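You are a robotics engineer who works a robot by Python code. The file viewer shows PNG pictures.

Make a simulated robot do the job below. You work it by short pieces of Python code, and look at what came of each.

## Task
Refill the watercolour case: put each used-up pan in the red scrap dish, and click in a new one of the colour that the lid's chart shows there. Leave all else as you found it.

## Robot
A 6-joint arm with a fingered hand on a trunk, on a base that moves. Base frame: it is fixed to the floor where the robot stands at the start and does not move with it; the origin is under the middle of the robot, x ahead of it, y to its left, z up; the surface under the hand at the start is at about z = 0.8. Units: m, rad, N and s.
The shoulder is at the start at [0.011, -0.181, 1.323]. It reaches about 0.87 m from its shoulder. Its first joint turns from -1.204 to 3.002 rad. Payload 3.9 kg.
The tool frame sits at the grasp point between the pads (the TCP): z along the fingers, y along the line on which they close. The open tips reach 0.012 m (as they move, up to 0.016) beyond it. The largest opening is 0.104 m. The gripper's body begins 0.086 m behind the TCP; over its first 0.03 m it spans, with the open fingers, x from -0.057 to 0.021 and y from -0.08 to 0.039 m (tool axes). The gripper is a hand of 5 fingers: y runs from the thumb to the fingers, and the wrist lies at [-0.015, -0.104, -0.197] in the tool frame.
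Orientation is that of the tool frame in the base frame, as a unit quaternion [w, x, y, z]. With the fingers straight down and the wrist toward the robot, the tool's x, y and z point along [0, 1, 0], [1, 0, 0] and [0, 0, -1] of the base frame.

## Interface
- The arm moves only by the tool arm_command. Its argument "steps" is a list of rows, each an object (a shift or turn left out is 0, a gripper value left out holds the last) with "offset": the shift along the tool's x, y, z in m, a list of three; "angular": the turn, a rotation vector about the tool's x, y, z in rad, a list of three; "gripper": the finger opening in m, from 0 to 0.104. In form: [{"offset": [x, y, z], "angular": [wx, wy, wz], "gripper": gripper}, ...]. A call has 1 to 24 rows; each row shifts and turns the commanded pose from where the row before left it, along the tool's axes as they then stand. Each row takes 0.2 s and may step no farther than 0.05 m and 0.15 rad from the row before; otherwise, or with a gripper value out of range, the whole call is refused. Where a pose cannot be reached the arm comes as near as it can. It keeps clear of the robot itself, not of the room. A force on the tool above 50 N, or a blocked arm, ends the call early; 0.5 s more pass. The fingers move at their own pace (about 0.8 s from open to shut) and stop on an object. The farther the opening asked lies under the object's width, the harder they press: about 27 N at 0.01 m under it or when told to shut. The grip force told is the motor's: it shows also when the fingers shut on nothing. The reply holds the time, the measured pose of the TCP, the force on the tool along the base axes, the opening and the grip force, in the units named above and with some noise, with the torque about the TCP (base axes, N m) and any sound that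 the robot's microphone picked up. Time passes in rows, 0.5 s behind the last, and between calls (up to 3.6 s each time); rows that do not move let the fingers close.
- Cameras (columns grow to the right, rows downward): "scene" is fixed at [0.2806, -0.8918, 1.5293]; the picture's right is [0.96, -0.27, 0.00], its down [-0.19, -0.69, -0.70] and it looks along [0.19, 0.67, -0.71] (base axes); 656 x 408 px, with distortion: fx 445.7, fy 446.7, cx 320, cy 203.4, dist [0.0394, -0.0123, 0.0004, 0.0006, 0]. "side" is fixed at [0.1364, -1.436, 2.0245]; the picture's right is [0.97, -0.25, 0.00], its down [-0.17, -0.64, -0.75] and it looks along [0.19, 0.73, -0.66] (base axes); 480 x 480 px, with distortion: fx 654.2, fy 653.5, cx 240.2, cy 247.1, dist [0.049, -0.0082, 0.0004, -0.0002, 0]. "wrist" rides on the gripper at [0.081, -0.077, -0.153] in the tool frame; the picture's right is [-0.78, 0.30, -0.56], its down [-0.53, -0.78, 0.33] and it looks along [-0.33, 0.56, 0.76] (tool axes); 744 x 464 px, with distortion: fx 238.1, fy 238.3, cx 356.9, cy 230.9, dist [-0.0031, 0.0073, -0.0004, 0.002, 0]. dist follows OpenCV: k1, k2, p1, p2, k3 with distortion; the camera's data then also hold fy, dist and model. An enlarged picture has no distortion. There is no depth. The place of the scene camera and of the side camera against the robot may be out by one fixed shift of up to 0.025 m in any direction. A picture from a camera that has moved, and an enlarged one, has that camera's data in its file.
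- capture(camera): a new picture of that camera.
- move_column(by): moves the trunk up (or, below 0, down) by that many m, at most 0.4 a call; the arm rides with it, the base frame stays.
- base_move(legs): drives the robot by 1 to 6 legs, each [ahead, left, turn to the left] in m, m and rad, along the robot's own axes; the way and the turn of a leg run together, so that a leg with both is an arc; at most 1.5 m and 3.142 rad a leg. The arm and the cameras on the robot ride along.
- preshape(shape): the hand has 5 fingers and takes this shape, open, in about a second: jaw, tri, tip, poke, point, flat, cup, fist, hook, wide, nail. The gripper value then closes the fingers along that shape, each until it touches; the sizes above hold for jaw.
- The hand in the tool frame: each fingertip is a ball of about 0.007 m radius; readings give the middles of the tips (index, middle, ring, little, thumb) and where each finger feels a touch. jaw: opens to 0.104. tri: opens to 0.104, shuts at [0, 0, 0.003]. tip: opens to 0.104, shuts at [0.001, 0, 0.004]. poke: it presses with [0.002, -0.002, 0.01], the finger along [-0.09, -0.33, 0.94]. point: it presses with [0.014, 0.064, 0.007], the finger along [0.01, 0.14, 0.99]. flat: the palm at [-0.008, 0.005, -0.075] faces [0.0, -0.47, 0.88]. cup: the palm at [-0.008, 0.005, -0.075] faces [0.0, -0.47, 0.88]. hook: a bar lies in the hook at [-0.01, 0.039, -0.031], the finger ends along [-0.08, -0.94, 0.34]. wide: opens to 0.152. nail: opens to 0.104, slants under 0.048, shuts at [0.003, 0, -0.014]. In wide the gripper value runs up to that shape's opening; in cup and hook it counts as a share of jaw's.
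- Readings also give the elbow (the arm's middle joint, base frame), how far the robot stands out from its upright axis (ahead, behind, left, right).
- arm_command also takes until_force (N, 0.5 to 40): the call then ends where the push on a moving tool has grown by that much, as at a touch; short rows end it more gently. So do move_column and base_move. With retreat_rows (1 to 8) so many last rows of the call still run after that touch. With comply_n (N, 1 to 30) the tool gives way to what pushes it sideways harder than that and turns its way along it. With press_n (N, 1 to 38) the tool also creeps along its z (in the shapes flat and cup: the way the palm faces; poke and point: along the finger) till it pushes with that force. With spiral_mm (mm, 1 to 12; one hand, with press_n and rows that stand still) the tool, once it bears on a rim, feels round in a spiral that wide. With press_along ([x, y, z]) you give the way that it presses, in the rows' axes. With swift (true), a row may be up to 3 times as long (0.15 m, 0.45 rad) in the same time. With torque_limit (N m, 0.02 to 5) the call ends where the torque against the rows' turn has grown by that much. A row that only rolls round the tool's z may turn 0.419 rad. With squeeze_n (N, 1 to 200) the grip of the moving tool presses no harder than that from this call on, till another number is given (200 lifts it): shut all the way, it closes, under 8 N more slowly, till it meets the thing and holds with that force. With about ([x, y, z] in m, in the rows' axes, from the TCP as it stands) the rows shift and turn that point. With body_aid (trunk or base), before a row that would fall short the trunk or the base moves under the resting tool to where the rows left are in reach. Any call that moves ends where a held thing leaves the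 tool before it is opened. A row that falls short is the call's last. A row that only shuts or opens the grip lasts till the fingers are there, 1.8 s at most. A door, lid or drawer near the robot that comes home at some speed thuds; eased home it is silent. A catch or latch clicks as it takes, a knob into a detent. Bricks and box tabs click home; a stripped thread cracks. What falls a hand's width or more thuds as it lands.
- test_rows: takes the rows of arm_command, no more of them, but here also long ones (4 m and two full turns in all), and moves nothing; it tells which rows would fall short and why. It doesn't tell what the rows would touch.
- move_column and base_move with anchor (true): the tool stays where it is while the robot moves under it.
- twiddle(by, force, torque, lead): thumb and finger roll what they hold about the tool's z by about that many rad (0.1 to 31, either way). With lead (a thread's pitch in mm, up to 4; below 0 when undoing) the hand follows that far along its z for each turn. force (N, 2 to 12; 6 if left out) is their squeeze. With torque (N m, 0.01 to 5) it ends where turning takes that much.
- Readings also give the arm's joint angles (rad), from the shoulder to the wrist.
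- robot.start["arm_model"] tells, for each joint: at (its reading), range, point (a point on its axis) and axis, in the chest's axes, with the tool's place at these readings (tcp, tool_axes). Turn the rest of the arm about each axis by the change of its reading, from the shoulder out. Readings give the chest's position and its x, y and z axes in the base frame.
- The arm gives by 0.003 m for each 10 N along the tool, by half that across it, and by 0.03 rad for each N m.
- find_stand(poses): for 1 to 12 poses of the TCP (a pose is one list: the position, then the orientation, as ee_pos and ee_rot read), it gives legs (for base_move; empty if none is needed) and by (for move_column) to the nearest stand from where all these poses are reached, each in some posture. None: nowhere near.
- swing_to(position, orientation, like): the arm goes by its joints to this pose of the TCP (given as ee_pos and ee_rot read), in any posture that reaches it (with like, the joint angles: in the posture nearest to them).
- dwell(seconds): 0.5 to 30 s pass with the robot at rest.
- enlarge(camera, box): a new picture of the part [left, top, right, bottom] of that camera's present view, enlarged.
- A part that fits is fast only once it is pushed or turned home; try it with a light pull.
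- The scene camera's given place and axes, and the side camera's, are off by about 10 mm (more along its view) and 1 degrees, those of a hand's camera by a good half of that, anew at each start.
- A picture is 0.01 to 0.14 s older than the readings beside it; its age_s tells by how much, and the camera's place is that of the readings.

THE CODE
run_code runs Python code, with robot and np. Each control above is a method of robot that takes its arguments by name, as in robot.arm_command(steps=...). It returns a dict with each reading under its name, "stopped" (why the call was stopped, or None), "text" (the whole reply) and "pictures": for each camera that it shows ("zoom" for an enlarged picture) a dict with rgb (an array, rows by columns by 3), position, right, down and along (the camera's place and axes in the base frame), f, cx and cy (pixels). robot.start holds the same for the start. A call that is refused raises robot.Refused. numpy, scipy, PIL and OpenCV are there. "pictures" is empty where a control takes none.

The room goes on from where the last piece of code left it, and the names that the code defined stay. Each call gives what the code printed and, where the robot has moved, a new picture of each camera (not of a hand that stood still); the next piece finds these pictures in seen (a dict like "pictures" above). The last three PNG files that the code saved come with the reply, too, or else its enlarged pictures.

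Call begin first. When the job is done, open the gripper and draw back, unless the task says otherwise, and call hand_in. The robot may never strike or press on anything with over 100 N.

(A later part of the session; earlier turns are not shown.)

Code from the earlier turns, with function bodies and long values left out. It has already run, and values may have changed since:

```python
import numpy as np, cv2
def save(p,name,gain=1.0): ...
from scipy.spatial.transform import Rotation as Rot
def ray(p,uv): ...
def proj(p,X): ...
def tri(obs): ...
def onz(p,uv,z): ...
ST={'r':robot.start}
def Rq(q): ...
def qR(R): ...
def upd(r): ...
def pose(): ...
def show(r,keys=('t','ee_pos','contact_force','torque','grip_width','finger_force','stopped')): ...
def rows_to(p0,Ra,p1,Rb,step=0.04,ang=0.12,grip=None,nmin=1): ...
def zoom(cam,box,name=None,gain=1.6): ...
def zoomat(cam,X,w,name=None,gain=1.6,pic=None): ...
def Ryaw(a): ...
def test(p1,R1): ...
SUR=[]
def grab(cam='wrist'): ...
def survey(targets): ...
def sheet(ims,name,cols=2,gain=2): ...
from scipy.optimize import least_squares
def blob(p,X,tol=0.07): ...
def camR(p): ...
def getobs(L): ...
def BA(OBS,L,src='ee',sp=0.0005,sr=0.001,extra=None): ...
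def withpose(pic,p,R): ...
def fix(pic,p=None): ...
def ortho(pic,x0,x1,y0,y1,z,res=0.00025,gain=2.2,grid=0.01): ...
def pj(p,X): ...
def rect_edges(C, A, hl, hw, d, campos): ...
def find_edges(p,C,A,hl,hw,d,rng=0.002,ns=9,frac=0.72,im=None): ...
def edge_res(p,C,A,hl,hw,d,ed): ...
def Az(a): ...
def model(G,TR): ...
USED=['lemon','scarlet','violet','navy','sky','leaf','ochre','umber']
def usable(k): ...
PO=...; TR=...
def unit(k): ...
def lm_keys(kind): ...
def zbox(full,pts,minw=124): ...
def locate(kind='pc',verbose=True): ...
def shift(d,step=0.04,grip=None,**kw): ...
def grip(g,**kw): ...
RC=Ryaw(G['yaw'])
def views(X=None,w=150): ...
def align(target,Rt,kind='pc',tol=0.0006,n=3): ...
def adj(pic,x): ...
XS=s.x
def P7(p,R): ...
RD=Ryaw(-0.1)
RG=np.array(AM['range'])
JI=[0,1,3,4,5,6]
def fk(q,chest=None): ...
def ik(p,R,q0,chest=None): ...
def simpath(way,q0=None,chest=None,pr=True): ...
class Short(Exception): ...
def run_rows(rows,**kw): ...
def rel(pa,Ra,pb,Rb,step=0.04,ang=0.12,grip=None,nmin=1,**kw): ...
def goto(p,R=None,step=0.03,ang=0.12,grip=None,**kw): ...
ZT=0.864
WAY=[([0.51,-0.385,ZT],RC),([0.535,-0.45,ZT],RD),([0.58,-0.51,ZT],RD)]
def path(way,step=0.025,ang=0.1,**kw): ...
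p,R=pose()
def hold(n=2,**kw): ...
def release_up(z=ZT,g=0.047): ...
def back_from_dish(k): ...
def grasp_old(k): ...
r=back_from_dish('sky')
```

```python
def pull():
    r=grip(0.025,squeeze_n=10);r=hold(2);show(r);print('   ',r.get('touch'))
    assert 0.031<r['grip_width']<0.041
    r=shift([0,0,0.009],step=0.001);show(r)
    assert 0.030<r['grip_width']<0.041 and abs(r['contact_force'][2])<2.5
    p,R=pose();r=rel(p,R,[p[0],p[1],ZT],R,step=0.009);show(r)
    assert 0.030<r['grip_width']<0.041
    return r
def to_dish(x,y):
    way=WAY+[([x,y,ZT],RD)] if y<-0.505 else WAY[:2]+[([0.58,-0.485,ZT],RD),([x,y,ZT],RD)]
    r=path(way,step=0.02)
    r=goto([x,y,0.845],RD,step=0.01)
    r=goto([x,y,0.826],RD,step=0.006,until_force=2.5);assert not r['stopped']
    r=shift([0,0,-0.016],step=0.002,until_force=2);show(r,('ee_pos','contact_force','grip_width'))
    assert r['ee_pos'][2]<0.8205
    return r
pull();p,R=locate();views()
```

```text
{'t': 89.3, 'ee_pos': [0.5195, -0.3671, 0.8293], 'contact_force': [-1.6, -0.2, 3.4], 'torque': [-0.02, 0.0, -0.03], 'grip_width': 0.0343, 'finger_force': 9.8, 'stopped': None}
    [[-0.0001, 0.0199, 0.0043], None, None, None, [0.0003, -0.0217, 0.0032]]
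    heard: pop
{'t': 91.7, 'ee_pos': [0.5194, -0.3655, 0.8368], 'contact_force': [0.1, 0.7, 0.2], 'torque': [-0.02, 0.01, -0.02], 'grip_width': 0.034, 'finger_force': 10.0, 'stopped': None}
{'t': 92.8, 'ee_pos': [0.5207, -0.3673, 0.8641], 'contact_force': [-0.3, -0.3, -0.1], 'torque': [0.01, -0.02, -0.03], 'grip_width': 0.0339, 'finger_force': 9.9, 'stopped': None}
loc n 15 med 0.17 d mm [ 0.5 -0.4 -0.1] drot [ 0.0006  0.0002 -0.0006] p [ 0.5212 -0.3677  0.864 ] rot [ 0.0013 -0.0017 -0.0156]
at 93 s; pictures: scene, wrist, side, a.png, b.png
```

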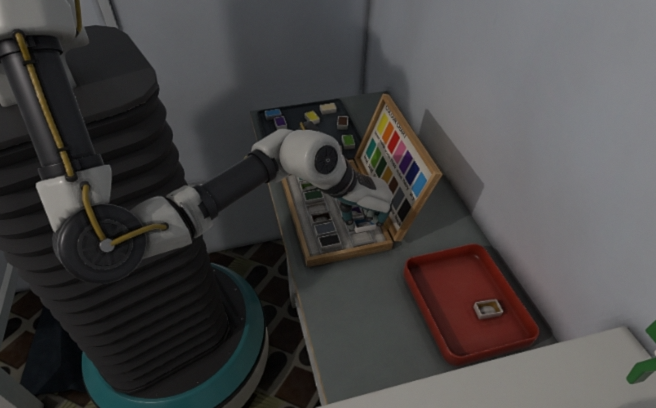

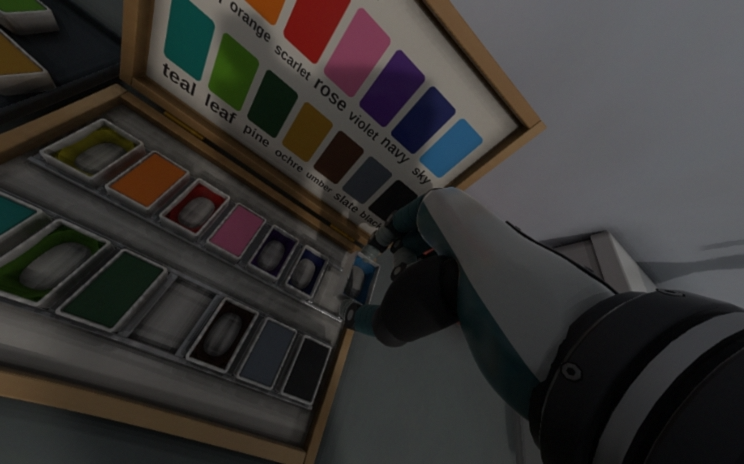

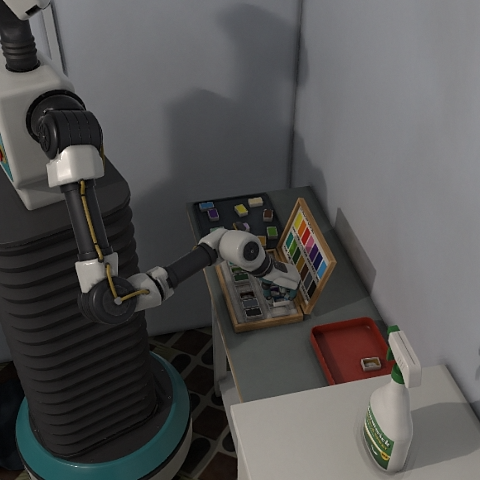

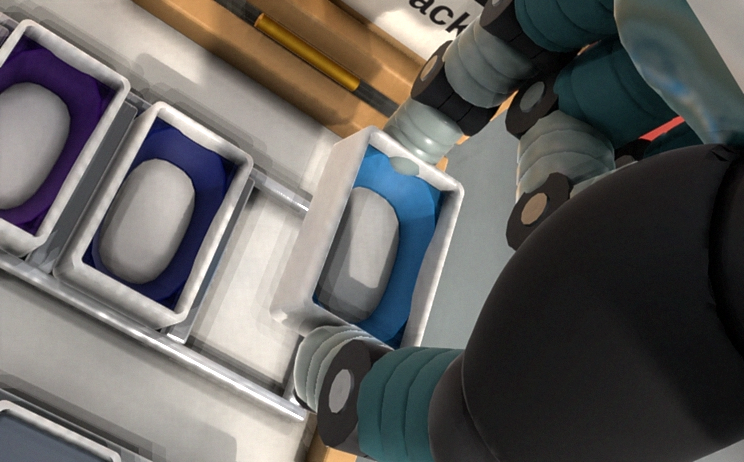

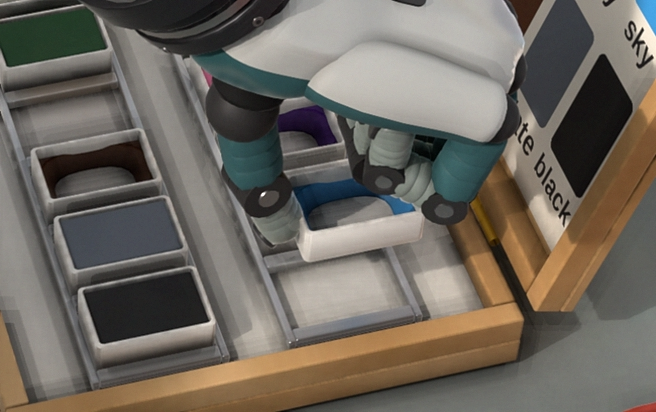

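```python
import io,contextlib
def quiet(f,*a,**k):
    with contextlib.redirect_stdout(io.StringIO()): return f(*a,**k)
def to_dish(x,y,zrel=None):
    way=WAY+[([x,y,ZT],RD)] if y<-0.505 else WAY[:2]+[([0.58,-0.49,ZT],RD),([x,y,ZT],RD)]
    r=path(way,step=0.02)
    r=goto([x,y,0.848],RD,step=0.01)
    r=goto([x,y,0.826 if zrel is None else zrel],RD,step=0.006,until_force=2.5);assert not r['stopped']
    if zrel is None:
        r=shift([0,0,-0.016],step=0.002,until_force=2);assert r['ee_pos'][2]<0.8205
    show(r,('ee_pos','contact_force','grip_width'))
    return r
to_dish(0.665,-0.537);release_up()
for k,(x,y) in (('navy',(0.627,-0.61)),('violet',(0.664,-0.505))):
    print('==',k);back_from_dish(k);grasp_old(k);pull();to_dish(x,y);release_up()
r=path(WAY[::-1],step=0.02)
b=zoom('scene',[385,205,560,380],'c.png',1.5)
```

```text
STOP stopped in row 8: the force on the tool changed by as much as was asked; the commanded pose now lies on the row's line, as far along as the tool got
{'ee_pos': [0.6652, -0.538, 0.8163], 'contact_force': [0.3, 0.4, 0.7], 'grip_width': 0.0346}
== navy
loc n 14 med 0.21 d mm [-0.3 -0.7 -1.5] drot [ 0.0006  0.0001 -0.0008] p [ 0.519  -0.3325  0.8496] rot [ 0.0003 -0.0061 -0.0205]
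loc n 15 med 0.19 d mm [-0.2  0.2 -0.3] drot [0.0031 0.0014 0.0005] p [ 0.5204 -0.335   0.8503] rot [-0.     -0.0058 -0.021 ]
{'t': 111.5, 'ee_pos': [0.5217, -0.334, 0.8284], 'contact_force': [0.2, 0.3, 1.3], 'torque': [-0.01, 0.06, -0.02], 'grip_width': 0.0475, 'finger_force': 0.1, 'stopped': None}
loc n 13 med 0.23 d mm [-0.1 -1.3 -0.2] drot [0.0026 0.0015 0.0011] p [ 0.5216 -0.3353  0.8282] rot [ 0.0005 -0.0066 -0.0207]
{'t': 113.2, 'ee_pos': [0.5202, -0.3337, 0.8296], 'contact_force': [-2.3, 1.6, 1.9], 'torque': [0.02, 0.05, 0.01], 'grip_width': 0.0341, 'finger_force': 9.7, 'stopped': None}
    [[0.0003, 0.0191, 0.0047], None, None, None, [0.0, -0.0226, 0.0041]]
    heard: pop
{'t': 115.6, 'ee_pos': [0.5212, -0.3346, 0.8367], 'contact_force': [0.1, 0.5, 0.4], 'torque': [0.0, 0.0, -0.03], 'grip_width': 0.033, 'finger_force': 10.2, 'stopped': None}
{'t': 116.8, 'ee_pos': [0.5209, -0.3351, 0.8636], 'contact_force': [0.6, -0.8, -0.3], 'torque': [-0.02, 0.0, 0.02], 'grip_width': 0.033, 'finger_force': 10.0, 'stopped': None}
   STOP stopped in row 8: the force on the tool changed by as much as was asked; the commanded pose now lies on the row's line, as far along as the tool got
{'ee_pos': [0.6284, -0.6103, 0.8169], 'contact_force': [0.7, -0.1, 0.6], 'grip_width': 0.034}
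== violet
loc n 16 med 0.19 d mm [ 0.4 -0.4 -0.5] drot [ 0.001   0.0006 -0.0005] p [ 0.5194 -0.3046  0.8488] rot [-0.0017 -0.0044 -0.0189]
loc n 16 med 0.18 d mm [-0.7  0.8  0.4] drot [0.0024 0.0007 0.0009] p [ 0.5219 -0.3019  0.8499] rot [-0.0018 -0.0043 -0.019 ]
loc n 16 med 0.19 d mm [-0.3 -1.1  0.2] drot [0.0028 0.0023 0.0003] p [ 0.522  -0.3026  0.8505] rot [-0.0017 -0.0047 -0.0189]
{'t': 137.3, 'ee_pos': [0.5216, -0.3029, 0.8284], 'contact_force': [0.3, 0.3, 1.6], 'torque': [-0.01, 0.05, 0.04], 'grip_width': 0.0468, 'finger_force': 0.1, 'stopped': None}
loc n 12 med 0.20 d mm [-0.8  0.3 -0.5] drot [0.0014 0.0005 0.0006] p [ 0.5208 -0.3026  0.8279] rot [-0.0019 -0.0035 -0.0188]
{'t': 139.0, 'ee_pos': [0.5216, -0.3028, 0.8289], 'contact_force': [-1.3, -0.5, 2.6], 'torque': [0.01, -0.01, 0.03], 'grip_width': 0.0354, 'finger_force': 10.0, 'stopped': None}
    [[0.0, 0.0199, 0.0045], None, None, None, [0.0003, -0.0204, 0.0044]]
    heard: pop
{'t': 141.4, 'ee_pos': [0.5216, -0.302, 0.837], 'contact_force': [-0.1, -1.0, 0.3], 'torque': [-0.01, 0.01, 0.0], 'grip_width': 0.0343, 'finger_force': 10.5, 'stopped': None}
{'t': 142.5, 'ee_pos': [0.5212, -0.3004, 0.8654], 'contact_force': [0.3, -0.4, -0.4], 'torque': [0.01, 0.0, 0.0], 'grip_width': 0.0354, 'finger_force': 10.2, 'stopped': None}
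   STOP stopped in row 7: the force on the tool changed by as much as was asked; the commanded pose now lies on the row's line, as far along as the tool got
{'ee_pos': [0.6662, -0.5061, 0.8175], 'contact_force': [-0.7, -0.2, 1.5], 'grip_width': 0.0329}
at 159 s; pictures: scene, wrist, side, c.png
```

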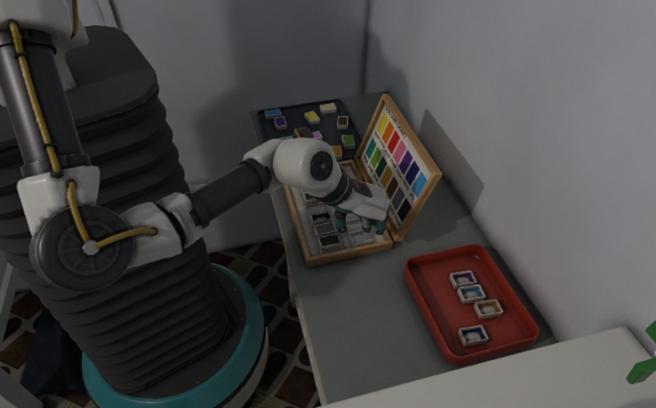

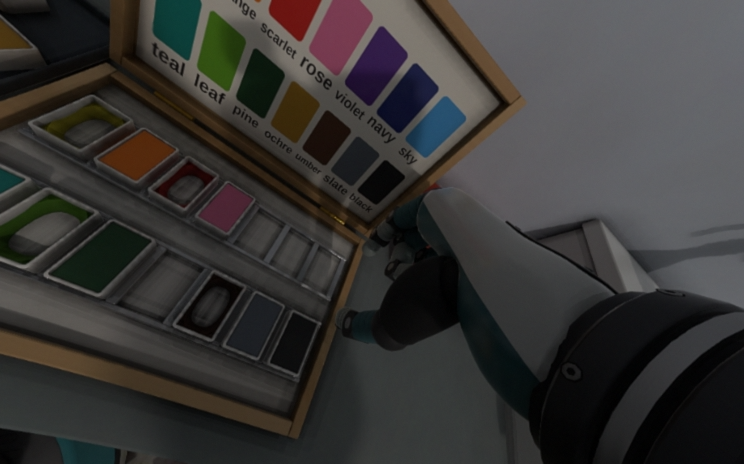

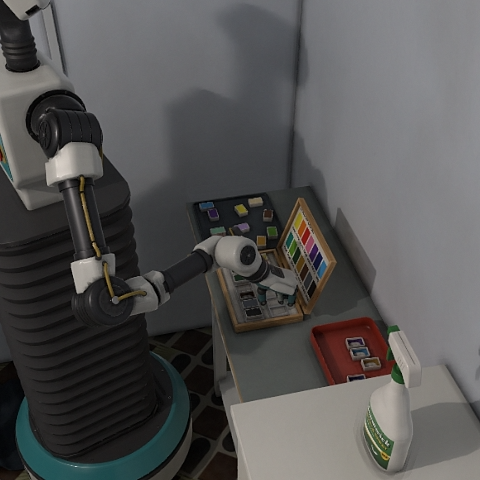

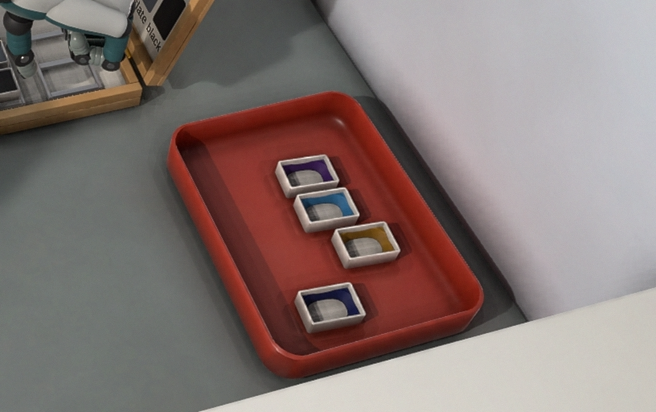

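```python
def over_slot(k,z=0.85):
    T=unit('p_'+k);T[2]=z
    return path([([T[0],T[1],ZT],RC),(T,RC)],step=0.02)
for k in('umber','scarlet','leaf','lemon'):
    T=unit('p_'+k);print(k,test([T[0],T[1],0.828],RC).split('\n')[0]);simpath([([T[0],T[1],ZT],RC),([T[0],T[1],0.828],RC)])
over_slot('umber');grasp_old('umber');pull();to_dish(0.617,-0.575,0.829);release_up()
r=path(WAY[::-1],step=0.02)
b=zoom('scene',[385,205,560,380],'c.png',1.5)
```

```text
umber every row is in reach
[ 0.4544 -0.3014  0.864 ] q [-0.35  0.34  2.12  0.01 -1.17  0.53] err 0.0000 max q2 0.57 min|q5| 1.08 elbow [ 0.05 -0.39  1.02]
[ 0.4544 -0.3014  0.828 ] q [-0.35  0.29  2.01 -0.02 -1.06  0.51] err 0.0000 max q2 0.29 min|q5| 1.06 elbow [ 0.05 -0.38  1.01]
scarlet every row is in reach
[ 0.5218 -0.2384  0.864 ] q [-0.05  0.09  1.91 -0.12 -1.25  0.35] err 0.0000 max q2 0.51 min|q5| 1.12 elbow [ 0.12 -0.29  0.99]
[ 0.5218 -0.2384  0.828 ] q [-0.07  0.08  1.81 -0.14 -1.13  0.37] err 0.0000 max q2 0.08 min|q5| 1.13 elbow [ 0.11 -0.29  0.99]
leaf would fall short: row 1 (row 1: the arm would meet the robot's body; short by 0.032 m and 0.0 rad; the last pose is in reach with the trunk moved by -0.15 m; with body_aid the robot looks for a place from which the rows are in reach)
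[ 0.4562 -0.2051  0.864 ] q [-0.2  -0.13  2.06 -0.29 -1.23  0.26] err 0.0000 max q2 0.54 min|q5| 1.10 elbow [ 0.05 -0.23  0.99]
[ 0.4562 -0.2051  0.828 ] q [-0.22 -0.11  1.95 -0.29 -1.11  0.3 ] err 0.0000 max q2 0.00 min|q5| 1.11 elbow [ 0.04 -0.24  1.  ]
lemon would fall short: row 2 (row 2: the arm would meet the robot's body; short by 0.045 m and 0.0 rad; no clear posture reaches the last pose from here; it does with the base 0.071 m ahead and 0.071 to the left; it does with the tool turned by [0.0, 0.262, 0.0] rad about the base axes; with body_aid the robot looks for a place from which the rows are in reach)
[ 0.523  -0.1742  0.864 ] q [ 0.02 -0.13  1.84 -0.32 -1.23  0.28] err 0.0000 max q2 0.54 min|q5| 1.11 elbow [ 0.12 -0.21  1.  ]
[ 0.523  -0.1742  0.828 ] q [-0.   -0.12  1.74 -0.32 -1.12  0.33] err 0.0000 max q2 0.00 min|q5| 1.12 elbow [ 0.11 -0.21  0.99]
loc n 15 med 0.21 d mm [-1.4 -0.6  0.1] drot [ 0.0008 -0.0008 -0.0008] p [ 0.4543 -0.3023  0.8492] rot [-0.0003  0.0051 -0.0175]
loc n 15 med 0.19 d mm [-0.7 -0.2  0.1] drot [0.0006 0.0003 0.0007] p [ 0.4555 -0.3016  0.8503] rot [ 0.      0.0042 -0.0174]
{'t': 162.4, 'ee_pos': [0.4559, -0.3002, 0.8285], 'contact_force': [-0.1, 0.4, 0.3], 'torque': [0.01, 0.0, 0.01], 'grip_width': 0.0468, 'finger_force': 0.1, 'stopped': None}
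loc n 13 med 0.21 d mm [-0.6 -0.4  0.6] drot [0.0004 0.0007 0.0017] p [ 0.4553 -0.3006  0.8291] rot [-0.0008  0.0051 -0.0175]
{'t': 164.2, 'ee_pos': [0.4555, -0.3004, 0.8288], 'contact_force': [-1.0, -0.6, 0.1], 'torque': [0.01, -0.03, -0.04], 'grip_width': 0.0332, 'finger_force': 10.7, 'stopped': None}
    [[0.0001, 0.0195, 0.005], None, None, None, [0.0003, -0.0216, 0.0037]]
    heard: pop
{'t': 166.7, 'ee_pos': [0.4551, -0.3004, 0.8382], 'contact_force': [-0.1, 0.8, 0.4], 'torque': [-0.02, 0.02, 0.01], 'grip_width': 0.033, 'finger_force': 10.0, 'stopped': None}
{'t': 167.8, 'ee_pos': [0.4556, -0.3008, 0.8623], 'contact_force': [-0.1, -0.6, 1.0], 'torque': [0.01, 0.02, 0.01], 'grip_width': 0.033, 'finger_force': 10.2, 'stopped': None}
{'ee_pos': [0.617, -0.5748, 0.8292], 'contact_force': [0.3, -0.4, -0.2], 'grip_width': 0.033}
at 182 s; pictures: scene, wrist, side, c.png
```

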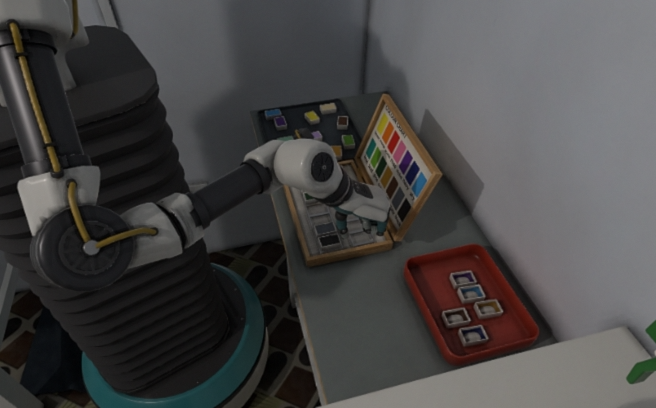

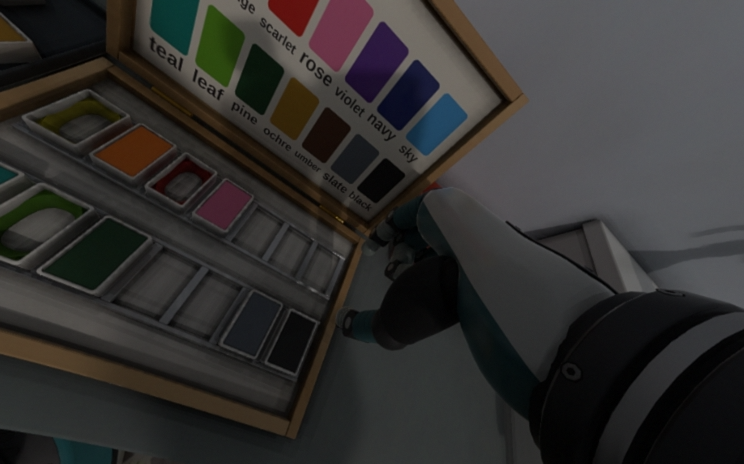

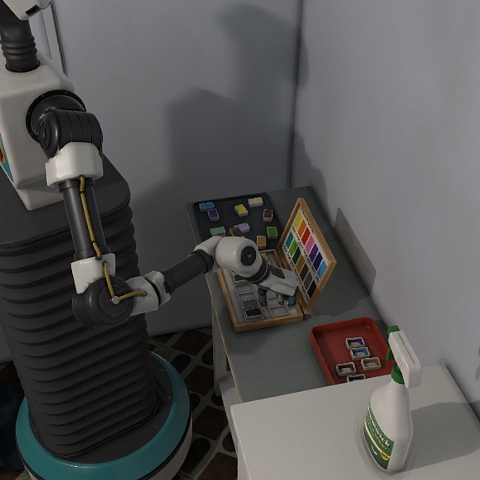

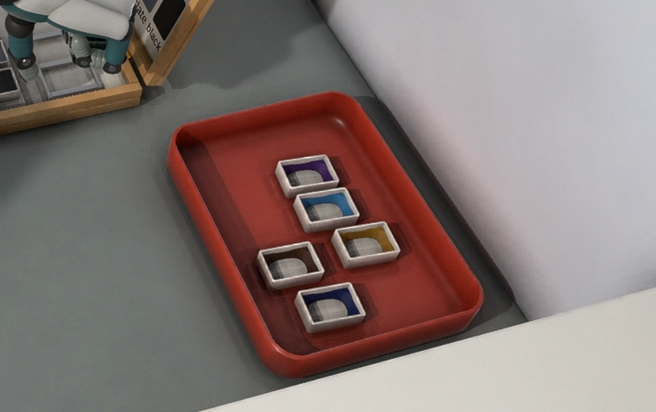

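```python
over_slot('scarlet');grasp_old('scarlet');pull();to_dish(0.613,-0.541,0.829);release_up()
r=path(WAY[::-1]+[([0.50,-0.32,0.87],RC)],step=0.02)
b=zoom('scene',[385,205,560,380],'c.png',1.5)
def chest_for(x,y,h,dz=0):
    Rz=Rot.from_rotvec([0,0,h]);return np.array([x,y,1.322+dz])+Rz.apply([-0.029,-0.003,0]),Rz
for st in[(0.033,-0.02,0.3),(0.02,-0.02,0.15)]:
    print(st);ch=chest_for(*st)
    q0,_=ik(np.array([0.5,-0.3,0.864]),RC,[0,0.3,0,1.9,0,-1.1,0.3],ch)
    simpath([([0.523,-0.174,0.828],RC),([0.456,-0.205,0.828],RC)]+WAY+[([0.613,-0.507,0.829],RD)],q0,ch)
```

```text
loc n 13 med 0.23 d mm [ 0.  -0.1  0.9] drot [0.0005 0.001  0.0008] p [ 0.5226 -0.2409  0.8504] rot [-0.0001 -0.0011 -0.0138]
loc n 13 med 0.22 d mm [ 0.1  0.5 -0.4] drot [0.0011 0.0001 0.0017] p [ 0.5227 -0.2382  0.8504] rot [ 0.0001 -0.0016 -0.014 ]
{'t': 186.1, 'ee_pos': [0.5219, -0.2382, 0.8292], 'contact_force': [-0.1, 0.1, 0.9], 'torque': [0.01, -0.02, -0.04], 'grip_width': 0.0465, 'finger_force': 0.0, 'stopped': None}
loc n 11 med 0.24 d mm [ 0.2  0.4 -0.7] drot [0.0015 0.0018 0.001 ] p [ 0.5221 -0.2378  0.8285] rot [ 0.0009 -0.0005 -0.0134]
{'t': 188.0, 'ee_pos': [0.5215, -0.2378, 0.829], 'contact_force': [-0.4, -0.9, 1.1], 'torque': [-0.04, -0.02, 0.03], 'grip_width': 0.0328, 'finger_force': 10.1, 'stopped': None}
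    [[0.0, 0.0203, 0.0051], None, None, None, [0.0002, -0.0213, 0.0037]]
    heard: pop
{'t': 190.2, 'ee_pos': [0.5216, -0.2362, 0.8376], 'contact_force': [0.6, -0.2, -0.1], 'torque': [-0.01, -0.02, 0.0], 'grip_width': 0.0323, 'finger_force': 10.2, 'stopped': None}
{'t': 191.2, 'ee_pos': [0.5241, -0.2377, 0.8637], 'contact_force': [-0.1, -0.5, 0.1], 'torque': [-0.02, 0.01, 0.01], 'grip_width': 0.0323, 'finger_force': 10.1, 'stopped': None}
{'ee_pos': [0.6148, -0.5407, 0.8296], 'contact_force': [0.8, 1.1, 0.4], 'grip_width': 0.0342}
(0.033, -0.02, 0.3)
[ 0.523 -0.174  0.828] q [-0.07  0.11  1.8  -0.11 -1.12  0.38] err 0.0000 max q2 0.45 min|q5| 1.10 elbow [ 0.11 -0.22  0.99]
[ 0.456 -0.205  0.828] q [-0.31  0.18  2.   -0.09 -1.09  0.44] err 0.0000 max q2 0.18 min|q5| 1.09 elbow [ 0.05 -0.27  1.  ]
[ 0.51  -0.385  0.864] q [-0.54  1.03  1.84  0.4  -0.69  0.89] err 0.0000 max q2 1.03 min|q5| 0.69 elbow [ 0.12 -0.48  1.16]
[ 0.535 -0.45   0.864] q [-0.49  1.1   1.66  0.54 -0.6   0.84] err 0.0000 max q2 1.10 min|q5| 0.60 elbow [ 0.14 -0.49  1.18]
[ 0.58  -0.51   0.864] q [-0.18  1.02  1.36  0.86 -0.66  0.34] err 0.0000 max q2 1.02 min|q5| 0.66 elbow [ 0.18 -0.46  1.15]
[ 0.613 -0.507  0.829] q [ 0.12  0.83  1.08  0.82 -0.71  0.05] err 0.0000 max q2 0.83 min|q5| 0.71 elbow [ 0.22 -0.41  1.11]
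(0.02, -0.02, 0.15)
[ 0.523 -0.174  0.828] q [ 0.08 -0.05  1.66 -0.16 -1.1   0.18] err 0.0000 max q2 0.22 min|q5| 1.10 elbow [ 0.11 -0.17  1.  ]
[ 0.456 -0.205  0.828] q [-0.13  0.01  1.89 -0.1  -1.12  0.19] err 0.0000 max q2 0.01 min|q5| 1.12 elbow [ 0.04 -0.2   0.99]
[ 0.51  -0.385  0.864] q [-0.09  0.66  1.74  0.47 -0.99  0.33] err 0.0000 max q2 0.66 min|q5| 0.99 elbow [ 0.09 -0.4   1.06]
[ 0.535 -0.45   0.864] q [-0.    0.74  1.54  0.57 -0.92  0.29] err 0.0000 max q2 0.74 min|q5| 0.92 elbow [ 0.12 -0.41  1.08]
[ 0.58  -0.51   0.864] q [ 0.27  0.73  1.17  0.7  -0.89 -0.01] err 0.0000 max q2 0.73 min|q5| 0.89 elbow [ 0.18 -0.4   1.09]
[ 0.613 -0.507  0.829] q [ 0.51  0.61  0.8   0.67 -0.8  -0.23] err 0.0000 max q2 0.61 min|q5| 0.80 elbow [ 0.24 -0.36  1.1 ]
at 205 s; pictures: scene, wrist, side, c.png
```

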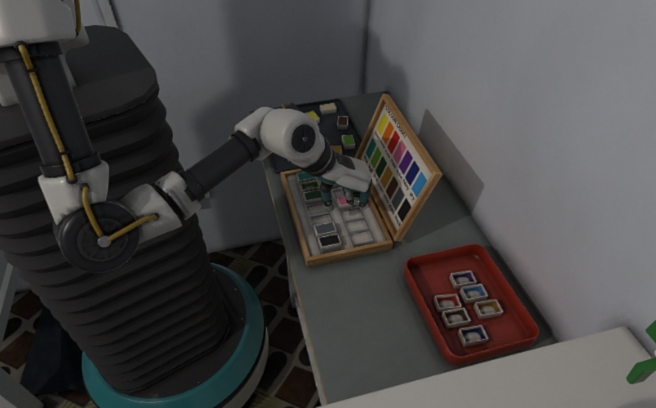

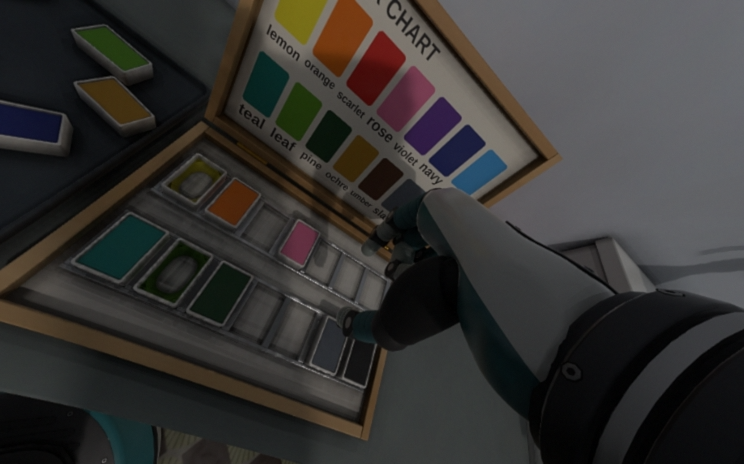

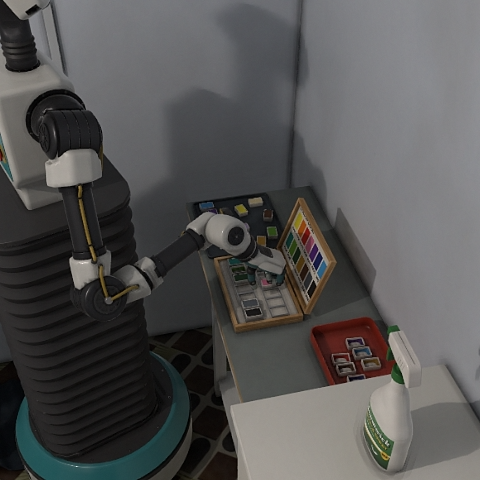

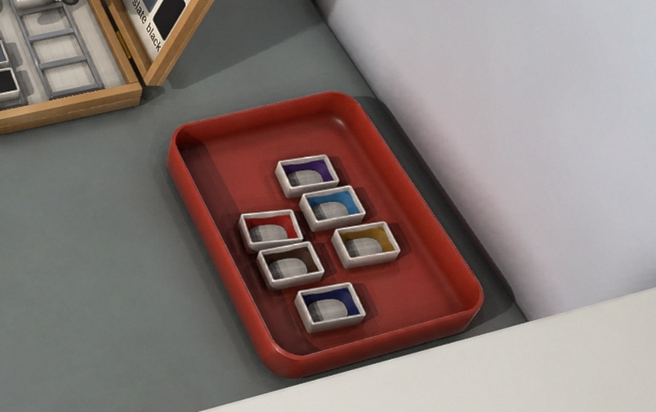

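```python
def drive(x,y,h,anchor=True):
    x0,y0,h0=ST['r']['robot x, y, heading']
    d=Rot.from_rotvec([0,0,-h0]).apply([x-x0,y-y0,0]);legs=[]
    if np.linalg.norm(d)>0.005:legs.append([float(d[0]),float(d[1]),0])
    if abs(h-h0)>0.02:legs.append([0,0,float(h-h0)])
    r=upd(robot.base_move(legs=legs,anchor=anchor))
    print(r['robot x, y, heading'],r['ee_pos'],r['joint angles'],r['stopped'],[l for l in r['text'].split('\n') if 'cut' in l or 'bump' in l or 'heard' in l]);return r
goto([0.49,-0.27,0.875],RC)
drive(0.033,-0.035,0.3)
for k in('leaf','lemon'):
    T=unit('p_'+k);print(k,test([T[0],T[1],0.828],RC).split('\n')[0])
over_slot('leaf');grasp_old('leaf');pull();to_dish(0.612,-0.506,0.831);release_up()
r=path(WAY[::-1],step=0.02)
over_slot('lemon');grasp_old('lemon');pull();to_dish(0.63,-0.472);release_up()
r=path([([0.58,-0.49,ZT],RD)]+WAY[:2][::-1]+[([0.49,-0.28,0.88],RC)],step=0.02)
b=zoom('scene',[385,205,560,380],'c.png',1.5)
p,R=locate();a=zoom('scene',[270,140,410,270],'a.png',1.5)
```

```text
[0.0367, -0.0313, 0.295] [0.4902, -0.2731, 0.8732] [-0.297, 0.485, 0.0, 2.066, 0.12, -1.162, 0.588] None []
leaf every row is in reach
lemon every row is in reach
loc n 8 med 0.28 d mm [-1.3  0.1 -1. ] drot [-0.002  -0.     -0.0002] p [ 0.4553 -0.2062  0.8493] rot [ 0.0017 -0.0046 -0.0178]
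loc n 8 med 0.29 d mm [-0.7  0.  -1.4] drot [-0.0011  0.0002  0.0002] p [ 0.457  -0.2055  0.8494] rot [ 0.0014 -0.0036 -0.0178]
{'t': 213.5, 'ee_pos': [0.4579, -0.2054, 0.8307], 'contact_force': [-0.5, -0.2, -0.5], 'torque': [0.03, 0.01, 0.01], 'grip_width': 0.0464, 'finger_force': 0.0, 'stopped': None}
loc n 4 med 0.33 d mm [-0.1 -0.1 -1.6] drot [-0.0012  0.0031 -0.0007] p [ 0.4578 -0.2055  0.8291] rot [ 0.0028 -0.0036 -0.0166]
{'t': 215.2, 'ee_pos': [0.4576, -0.2052, 0.8305], 'contact_force': [-0.3, 0.7, 0.7], 'torque': [-0.04, -0.01, 0.05], 'grip_width': 0.0341, 'finger_force': 10.2, 'stopped': None}
    [[0.0003, 0.0174, 0.0046], None, None, None, [0.0006, -0.0218, 0.0034]]
    heard: pop
{'t': 217.6, 'ee_pos': [0.4569, -0.2048, 0.8375], 'contact_force': [-1.3, -0.2, 0.2], 'torque': [0.03, -0.02, -0.01], 'grip_width': 0.033, 'finger_force': 10.0, 'stopped': None}
{'t': 218.6, 'ee_pos': [0.4576, -0.2044, 0.8632], 'contact_force': [0.3, 0.7, 0.3], 'torque': [0.02, -0.01, -0.02], 'grip_width': 0.033, 'finger_force': 10.1, 'stopped': None}
{'ee_pos': [0.6139, -0.5071, 0.8307], 'contact_force': [-0.7, -0.3, 0.6], 'grip_width': 0.033}
loc n 4 med 0.23 d mm [ 0.6  1.5 -0.3] drot [0.0005 0.0007 0.0002] p [ 0.5226 -0.1755  0.8476] rot [-0.0028  0.0022 -0.0197]
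loc n 4 med 0.27 d mm [0.3 1.1 0. ] drot [ 0.0034 -0.0011  0.0003] p [ 0.5243 -0.1744  0.8492] rot [-0.0022  0.0014 -0.0197]
{'t': 237.7, 'ee_pos': [0.5239, -0.1752, 0.8292], 'contact_force': [0.7, 0.2, -0.6], 'torque': [-0.02, 0.01, -0.01], 'grip_width': 0.0469, 'finger_force': 0.2, 'stopped': None}
loc n 3 med 0.34 d mm [-0.6  1.1 -0.6] drot [0.0022 0.0023 0.0003] p [ 0.5233 -0.1741  0.8286] rot [-0.0026  0.0026 -0.0206]
{'t': 239.4, 'ee_pos': [0.5239, -0.1752, 0.8295], 'contact_force': [-0.2, -0.2, 1.2], 'torque': [0.01, -0.03, -0.01], 'grip_width': 0.0346, 'finger_force': 10.0, 'stopped': None}
    [[0.0004, 0.0208, 0.0043], None, None, None, [-0.0005, -0.0207, 0.0029]]
    heard: pop
{'t': 241.7, 'ee_pos': [0.5242, -0.1739, 0.8362], 'contact_force': [-1.3, -0.1, -0.9], 'torque': [0.0, 0.02, 0.06], 'grip_width': 0.0346, 'finger_force': 10.1, 'stopped': None}
{'t': 242.9, 'ee_pos': [0.5259, -0.1731, 0.8659], 'contact_force': [-0.4, 0.4, 0.0], 'torque': [0.01, 0.04, -0.01], 'grip_width': 0.0346, 'finger_force': 9.7, 'stopped': None}
   STOP stopped in row 7: the force on the tool changed by as much as was asked; the commanded pose now lies on the row's line, as far along as the tool got
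{'ee_pos': [0.6288, -0.4703, 0.8168], 'contact_force': [-0.7, -0.7, 0.3], 'grip_width': 0.0341}
loc n 17 med 0.17 d mm [-0.8 -0.1  1. ] drot [ 0.0007  0.0004 -0.0014] p [ 0.4886 -0.2791  0.8803] rot [ 0.0009 -0.0003 -0.0205]
at 261 s; pictures: scene, wrist, side, c.png, a.png
```

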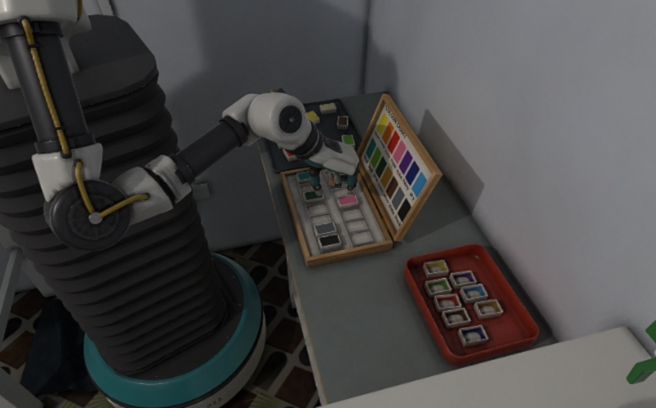

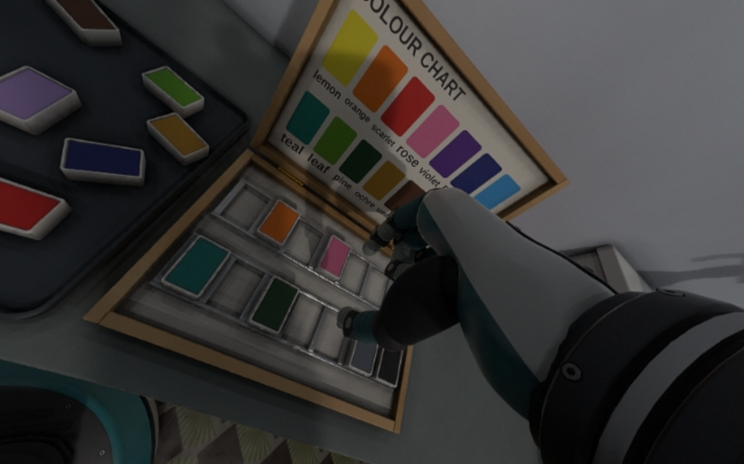

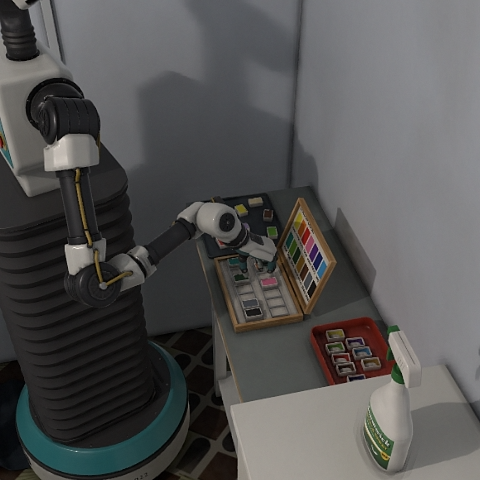

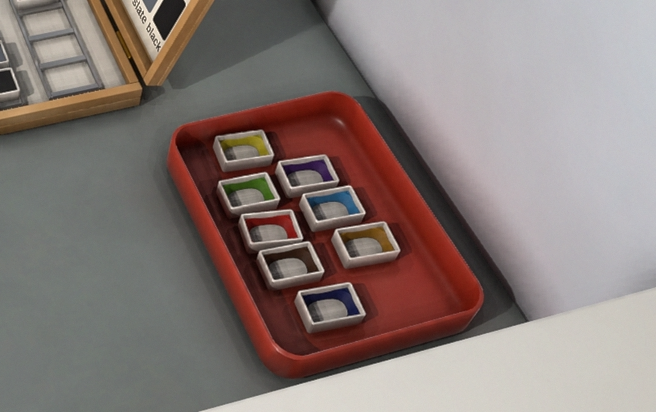

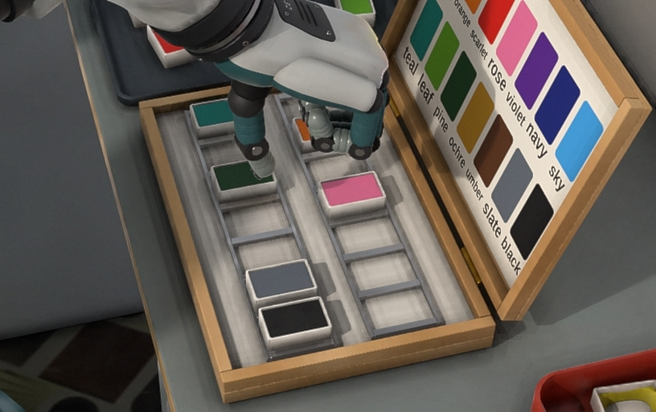

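```python
Zs=adj(zoom('scene',[250,85,380,180]),XS)
za=withpose(SUR[6]['z'][2],*PO[6]);zb=withpose(SUR[5]['z'][2],*PO[5]);zc=withpose(SUR[4]['z'][2],*PO[4])
ims=[ortho(z,0.37,0.66,-0.17,0.15,0.808,res=0.0004,grid=0.02,gain=3) for z in(za,zb,zc,Zs)]
sheet(ims,'a.png',gain=1)
zl=withpose(SUR[6]['full'],*PO[6])
for st in[(0.02,-0.02,0.5),(0.0,0.0,0.6),(0.0,0.0,0.8),(0.03,0.03,0.5),(0,0,1.0)]:
    ch=chest_for(*st);print('stand',st)
    q0,_=ik(np.array([0.47,-0.1,0.87]),RC,[0,0.3,0,1.9,0,-1.1,0.3],ch)
    for k in USED:
        x,y,a=TR[k];s=''
        for b in (a,a-np.pi/2,a-np.pi):
            o=simpath([([x,y,0.816],Ryaw(b))],q0,ch,pr=False)[0];s+='  yaw %.2f q2 %.2f q4 %.2f e %.3f |'%(b,o[0][1],o[0][3],o[1])
        T=unit('p_'+k);o=simpath([([T[0],T[1],0.86],RC)],q0,ch,pr=False)[0]
        print('  %-8s'%k,s,' slot q1 %.2f q2 %.2f e %.3f'%(o[0][0],o[0][1],o[1]))
```

```text
stand (0.02, -0.02, 0.5)
  lemon      yaw 1.77 q2 0.11 q4 1.33 e 0.000 |  yaw 0.20 q2 -0.22 q4 1.52 e 0.000 |  yaw -1.37 q2 -0.29 q4 0.78 e 0.000 |  slot q1 -0.26 q2 0.43 e 0.000
  scarlet    yaw 1.70 q2 0.43 q4 1.85 e 0.000 |  yaw 0.13 q2 -0.08 q4 1.95 e 0.000 |  yaw -1.44 q2 -0.23 q4 1.47 e 0.000 |  slot q1 -0.46 q2 0.75 e 0.000
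  violet     yaw 1.55 q2 -0.00 q4 1.75 e 0.000 |  yaw -0.02 q2 -0.40 q4 1.66 e 0.010 |  yaw -1.59 q2 -0.40 q4 1.04 e 0.000 |  slot q1 -0.79 q2 1.16 e 0.000
  navy       yaw 2.16 q2 0.40 q4 1.47 e 0.000 |  yaw 0.58 q2 0.23 q4 1.90 e 0.000 |  yaw -0.99 q2 -0.14 q4 1.51 e 0.000 |  slot q1 -0.99 q2 1.37 e 0.008
  sky        yaw 0.02 q2 -0.40 q4 1.59 e 0.035 |  yaw -1.55 q2 -0.40 q4 0.82 e 0.023 |  yaw -3.12 q2 -0.34 q4 1.37 e 0.152 |  slot q1 -1.03 q2 1.39 e 0.018
  leaf       yaw 1.43 q2 0.41 q4 1.33 e 0.000 |  yaw -0.14 q2 0.06 q4 1.48 e 0.000 |  yaw -1.71 q2 -0.03 q4 0.69 e 0.000 |  slot q1 -0.55 q2 0.55 e 0.000
  ochre      yaw 1.29 q2 0.50 q4 1.61 e 0.000 |  yaw -0.29 q2 0.06 q4 1.63 e 0.000 |  yaw -1.86 q2 -0.00 q4 0.98 e 0.000 |  slot q1 -0.90 q2 1.07 e 0.000
  umber      yaw 1.21 q2 0.21 q4 1.30 e 0.000 |  yaw -0.36 q2 -0.12 q4 1.19 e 0.000 |  yaw -1.93 q2 -0.11 q4 0.11 e 0.019 |  slot q1 -1.09 q2 1.30 e 0.011
stand (0.0, 0.0, 0.6)
  lemon      yaw 1.77 q2 0.29 q4 1.37 e 0.000 |  yaw 0.20 q2 -0.05 q4 1.58 e 0.000 |  yaw -1.37 q2 -0.16 q4 0.90 e 0.000 |  slot q1 -0.45 q2 0.73 e 0.000
  scarlet    yaw 1.70 q2 0.68 q4 1.85 e 0.000 |  yaw 0.13 q2 0.14 q4 1.98 e 0.000 |  yaw -1.44 q2 -0.07 q4 1.55 e 0.000 |  slot q1 -0.80 q2 1.16 e 0.000
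  violet     yaw 1.55 q2 0.22 q4 1.80 e 0.000 |  yaw -0.02 q2 -0.27 q4 1.73 e 0.000 |  yaw -1.59 q2 -0.26 q4 1.15 e 0.000 |  slot q1 -1.05 q2 1.38 e 0.022
  navy       yaw 2.16 q2 0.59 q4 1.47 e 0.000 |  yaw 0.58 q2 0.47 q4 1.90 e 0.000 |  yaw -0.99 q2 0.03 q4 1.57 e 0.000 |  slot q1 -1.11 q2 1.40 e 0.032
  sky        yaw 0.02 q2 -0.37 q4 1.65 e 0.000 |  yaw -1.55 q2 -0.34 q4 1.03 e 0.000 |  yaw -3.12 q2 0.09 q4 0.03 e 0.127 |  slot q1 -1.15 q2 1.43 e 0.038
  leaf       yaw 1.43 q2 0.59 q4 1.32 e 0.000 |  yaw -0.14 q2 0.24 q4 1.52 e 0.000 |  yaw -1.71 q2 0.11 q4 0.77 e 0.000 |  slot q1 -0.83 q2 0.95 e 0.000
  ochre      yaw 1.29 q2 0.71 q4 1.59 e 0.000 |  yaw -0.29 q2 0.25 q4 1.66 e 0.000 |  yaw -1.86 q2 0.15 q4 1.04 e 0.000 |  slot q1 -1.15 q2 1.31 e 0.022
  umber      yaw 1.21 q2 0.38 q4 1.33 e 0.000 |  yaw -0.36 q2 0.03 q4 1.26 e 0.000 |  yaw -1.93 q2 0.02 q4 0.12 e 0.013 |  slot q1 -1.15 q2 1.27 e 0.035
stand (0.0, 0.0, 0.8)
  lemon      yaw 1.77 q2 0.58 q4 1.55 e 0.000 |  yaw 0.20 q2 0.18 q4 1.72 e 0.000 |  yaw -1.37 q2 0.02 q4 1.14 e 0.000 |  slot q1 -1.07 q2 1.31 e 0.012
  scarlet    yaw 1.70 q2 1.10 q4 1.94 e 0.000 |  yaw 0.13 q2 0.38 q4 2.05 e 0.000 |  yaw -1.44 q2 0.13 q4 1.71 e 0.000 |  slot q1 -1.15 q2 1.28 e 0.038
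  violet     yaw 1.55 q2 0.51 q4 1.93 e 0.000 |  yaw -0.02 q2 -0.08 q4 1.85 e 0.000 |  yaw -1.59 q2 -0.10 q4 1.35 e 0.009 |  slot q1 -1.15 q2 1.20 e 0.061
  navy       yaw 2.16 q2 0.95 q4 1.59 e 0.000 |  yaw 0.58 q2 0.76 q4 1.94 e 0.000 |  yaw -0.99 q2 0.24 q4 1.73 e 0.000 |  slot q1 -1.15 q2 1.17 e 0.071
  sky        yaw 0.02 q2 -0.20 q4 1.77 e 0.000 |  yaw -1.55 q2 -0.18 q4 1.24 e 0.002 |  yaw -3.12 q2 0.27 q4 0.03 e 0.131 |  slot q1 -1.15 q2 1.18 e 0.077
  leaf       yaw 1.43 q2 0.91 q4 1.47 e 0.000 |  yaw -0.14 q2 0.50 q4 1.66 e 0.000 |  yaw -1.71 q2 0.32 q4 1.06 e 0.000 |  slot q1 -1.15 q2 1.11 e 0.025
  ochre      yaw 1.29 q2 1.09 q4 1.70 e 0.000 |  yaw -0.29 q2 0.52 q4 1.79 e 0.000 |  yaw -1.86 q2 0.37 q4 1.27 e 0.012 |  slot q1 -1.15 q2 1.02 e 0.055
  umber      yaw 1.21 q2 0.67 q4 1.50 e 0.000 |  yaw -0.36 q2 0.25 q4 1.45 e 0.000 |  yaw -1.93 q2 0.21 q4 0.53 e 0.000 |  slot q1 -1.15 q2 0.99 e 0.070
stand (0.03, 0.03, 0.5)
  lemon      yaw 1.77 q2 0.22 q4 1.45 e 0.000 |  yaw 0.20 q2 -0.13 q4 1.66 e 0.000 |  yaw -1.37 q2 -0.24 q4 1.03 e 0.000 |  slot q1 -0.44 q2 0.68 e 0.000
  scarlet    yaw 1.70 q2 0.63 q4 1.89 e 0.000 |  yaw 0.13 q2 0.09 q4 2.03 e 0.000 |  yaw -1.44 q2 -0.15 q4 1.61 e 0.000 |  slot q1 -0.74 q2 1.08 e 0.000
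  violet     yaw 1.55 q2 0.14 q4 1.86 e 0.000 |  yaw -0.02 q2 -0.36 q4 1.79 e 0.000 |  yaw -1.59 q2 -0.35 q4 1.25 e 0.000 |  slot q1 -1.03 q2 1.38 e 0.017
  navy       yaw 2.16 q2 0.54 q4 1.53 e 0.000 |  yaw 0.58 q2 0.42 q4 1.95 e 0.000 |  yaw -0.99 q2 -0.04 q4 1.63 e 0.000 |  slot q1 -1.07 q2 1.40 e 0.027
  sky        yaw 0.02 q2 -0.40 q4 1.73 e 0.018 |  yaw -1.55 q2 -0.40 q4 1.12 e 0.010 |  yaw -3.12 q2 -0.34 q4 1.53 e 0.144 |  slot q1 -1.10 q2 1.43 e 0.033
  leaf       yaw 1.43 q2 0.53 q4 1.39 e 0.000 |  yaw -0.14 q2 0.18 q4 1.59 e 0.000 |  yaw -1.71 q2 0.04 q4 0.91 e 0.000 |  slot q1 -0.83 q2 0.92 e 0.000
  ochre      yaw 1.29 q2 0.66 q4 1.64 e 0.000 |  yaw -0.29 q2 0.19 q4 1.72 e 0.000 |  yaw -1.86 q2 0.08 q4 1.14 e 0.000 |  slot q1 -1.14 q2 1.31 e 0.020
  umber      yaw 1.21 q2 0.32 q4 1.41 e 0.000 |  yaw -0.36 q2 -0.04 q4 1.35 e 0.000 |  yaw -1.93 q2 -0.05 q4 0.11 e 0.000 |  slot q1 -1.15 q2 1.29 e 0.034
stand (0, 0, 1.0)
  lemon      yaw 1.77 q2 0.89 q4 1.23 e 0.003 |  yaw 0.20 q2 0.43 q4 1.84 e 0.000 |  yaw -1.37 q2 0.23 q4 1.36 e 0.000 |  slot q1 -1.15 q2 1.11 e 0.046
  scarlet    yaw 1.70 q2 1.28 q4 1.73 e 0.030 |  yaw 0.13 q2 0.61 q4 2.08 e 0.000 |  yaw -1.44 q2 0.37 q4 1.90 e 0.014 |  slot q1 -1.15 q2 1.01 e 0.072
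  violet     yaw 1.55 q2 0.85 q4 2.01 e 0.000 |  yaw -0.02 q2 0.12 q4 1.95 e 0.000 |  yaw -1.59 q2 0.07 q4 1.56 e 0.033 |  slot q1 -1.15 q2 0.94 e 0.096
  navy       yaw 2.16 q2 1.65 q4 1.68 e 0.083 |  yaw 0.58 q2 1.20 q4 1.83 e 0.004 |  yaw -0.99 q2 0.50 q4 1.88 e 0.000 |  slot q1 -1.15 q2 0.91 e 0.105
  sky        yaw 0.02 q2 -0.00 q4 1.89 e 0.000 |  yaw -1.55 q2 -0.02 q4 1.46 e 0.027 |  yaw -3.12 q2 0.44 q4 0.03 e 0.134 |  slot q1 -1.15 q2 0.94 e 0.110
  leaf       yaw 1.43 q2 1.09 q4 1.16 e 0.021 |  yaw -0.14 q2 0.82 q4 1.77 e 0.000 |  yaw -1.71 q2 0.57 q4 1.31 e 0.000 |  slot q1 -1.15 q2 0.83 e 0.057
  ochre      yaw 1.29 q2 1.52 q4 1.51 e 0.045 |  yaw -0.29 q2 0.84 q4 1.89 e 0.000 |  yaw -1.86 q2 0.69 q4 1.56 e 0.009 |  slot q1 -1.15 q2 0.77 e 0.088
  umber      yaw 1.21 q2 1.01 q4 1.62 e 0.003 |  yaw -0.36 q2 0.50 q4 1.61 e 0.000 |  yaw -1.93 q2 0.43 q4 0.92 e 0.006 |  slot q1 -1.15 q2 0.74 e 0.102
at 261 s; pictures: a.png
```

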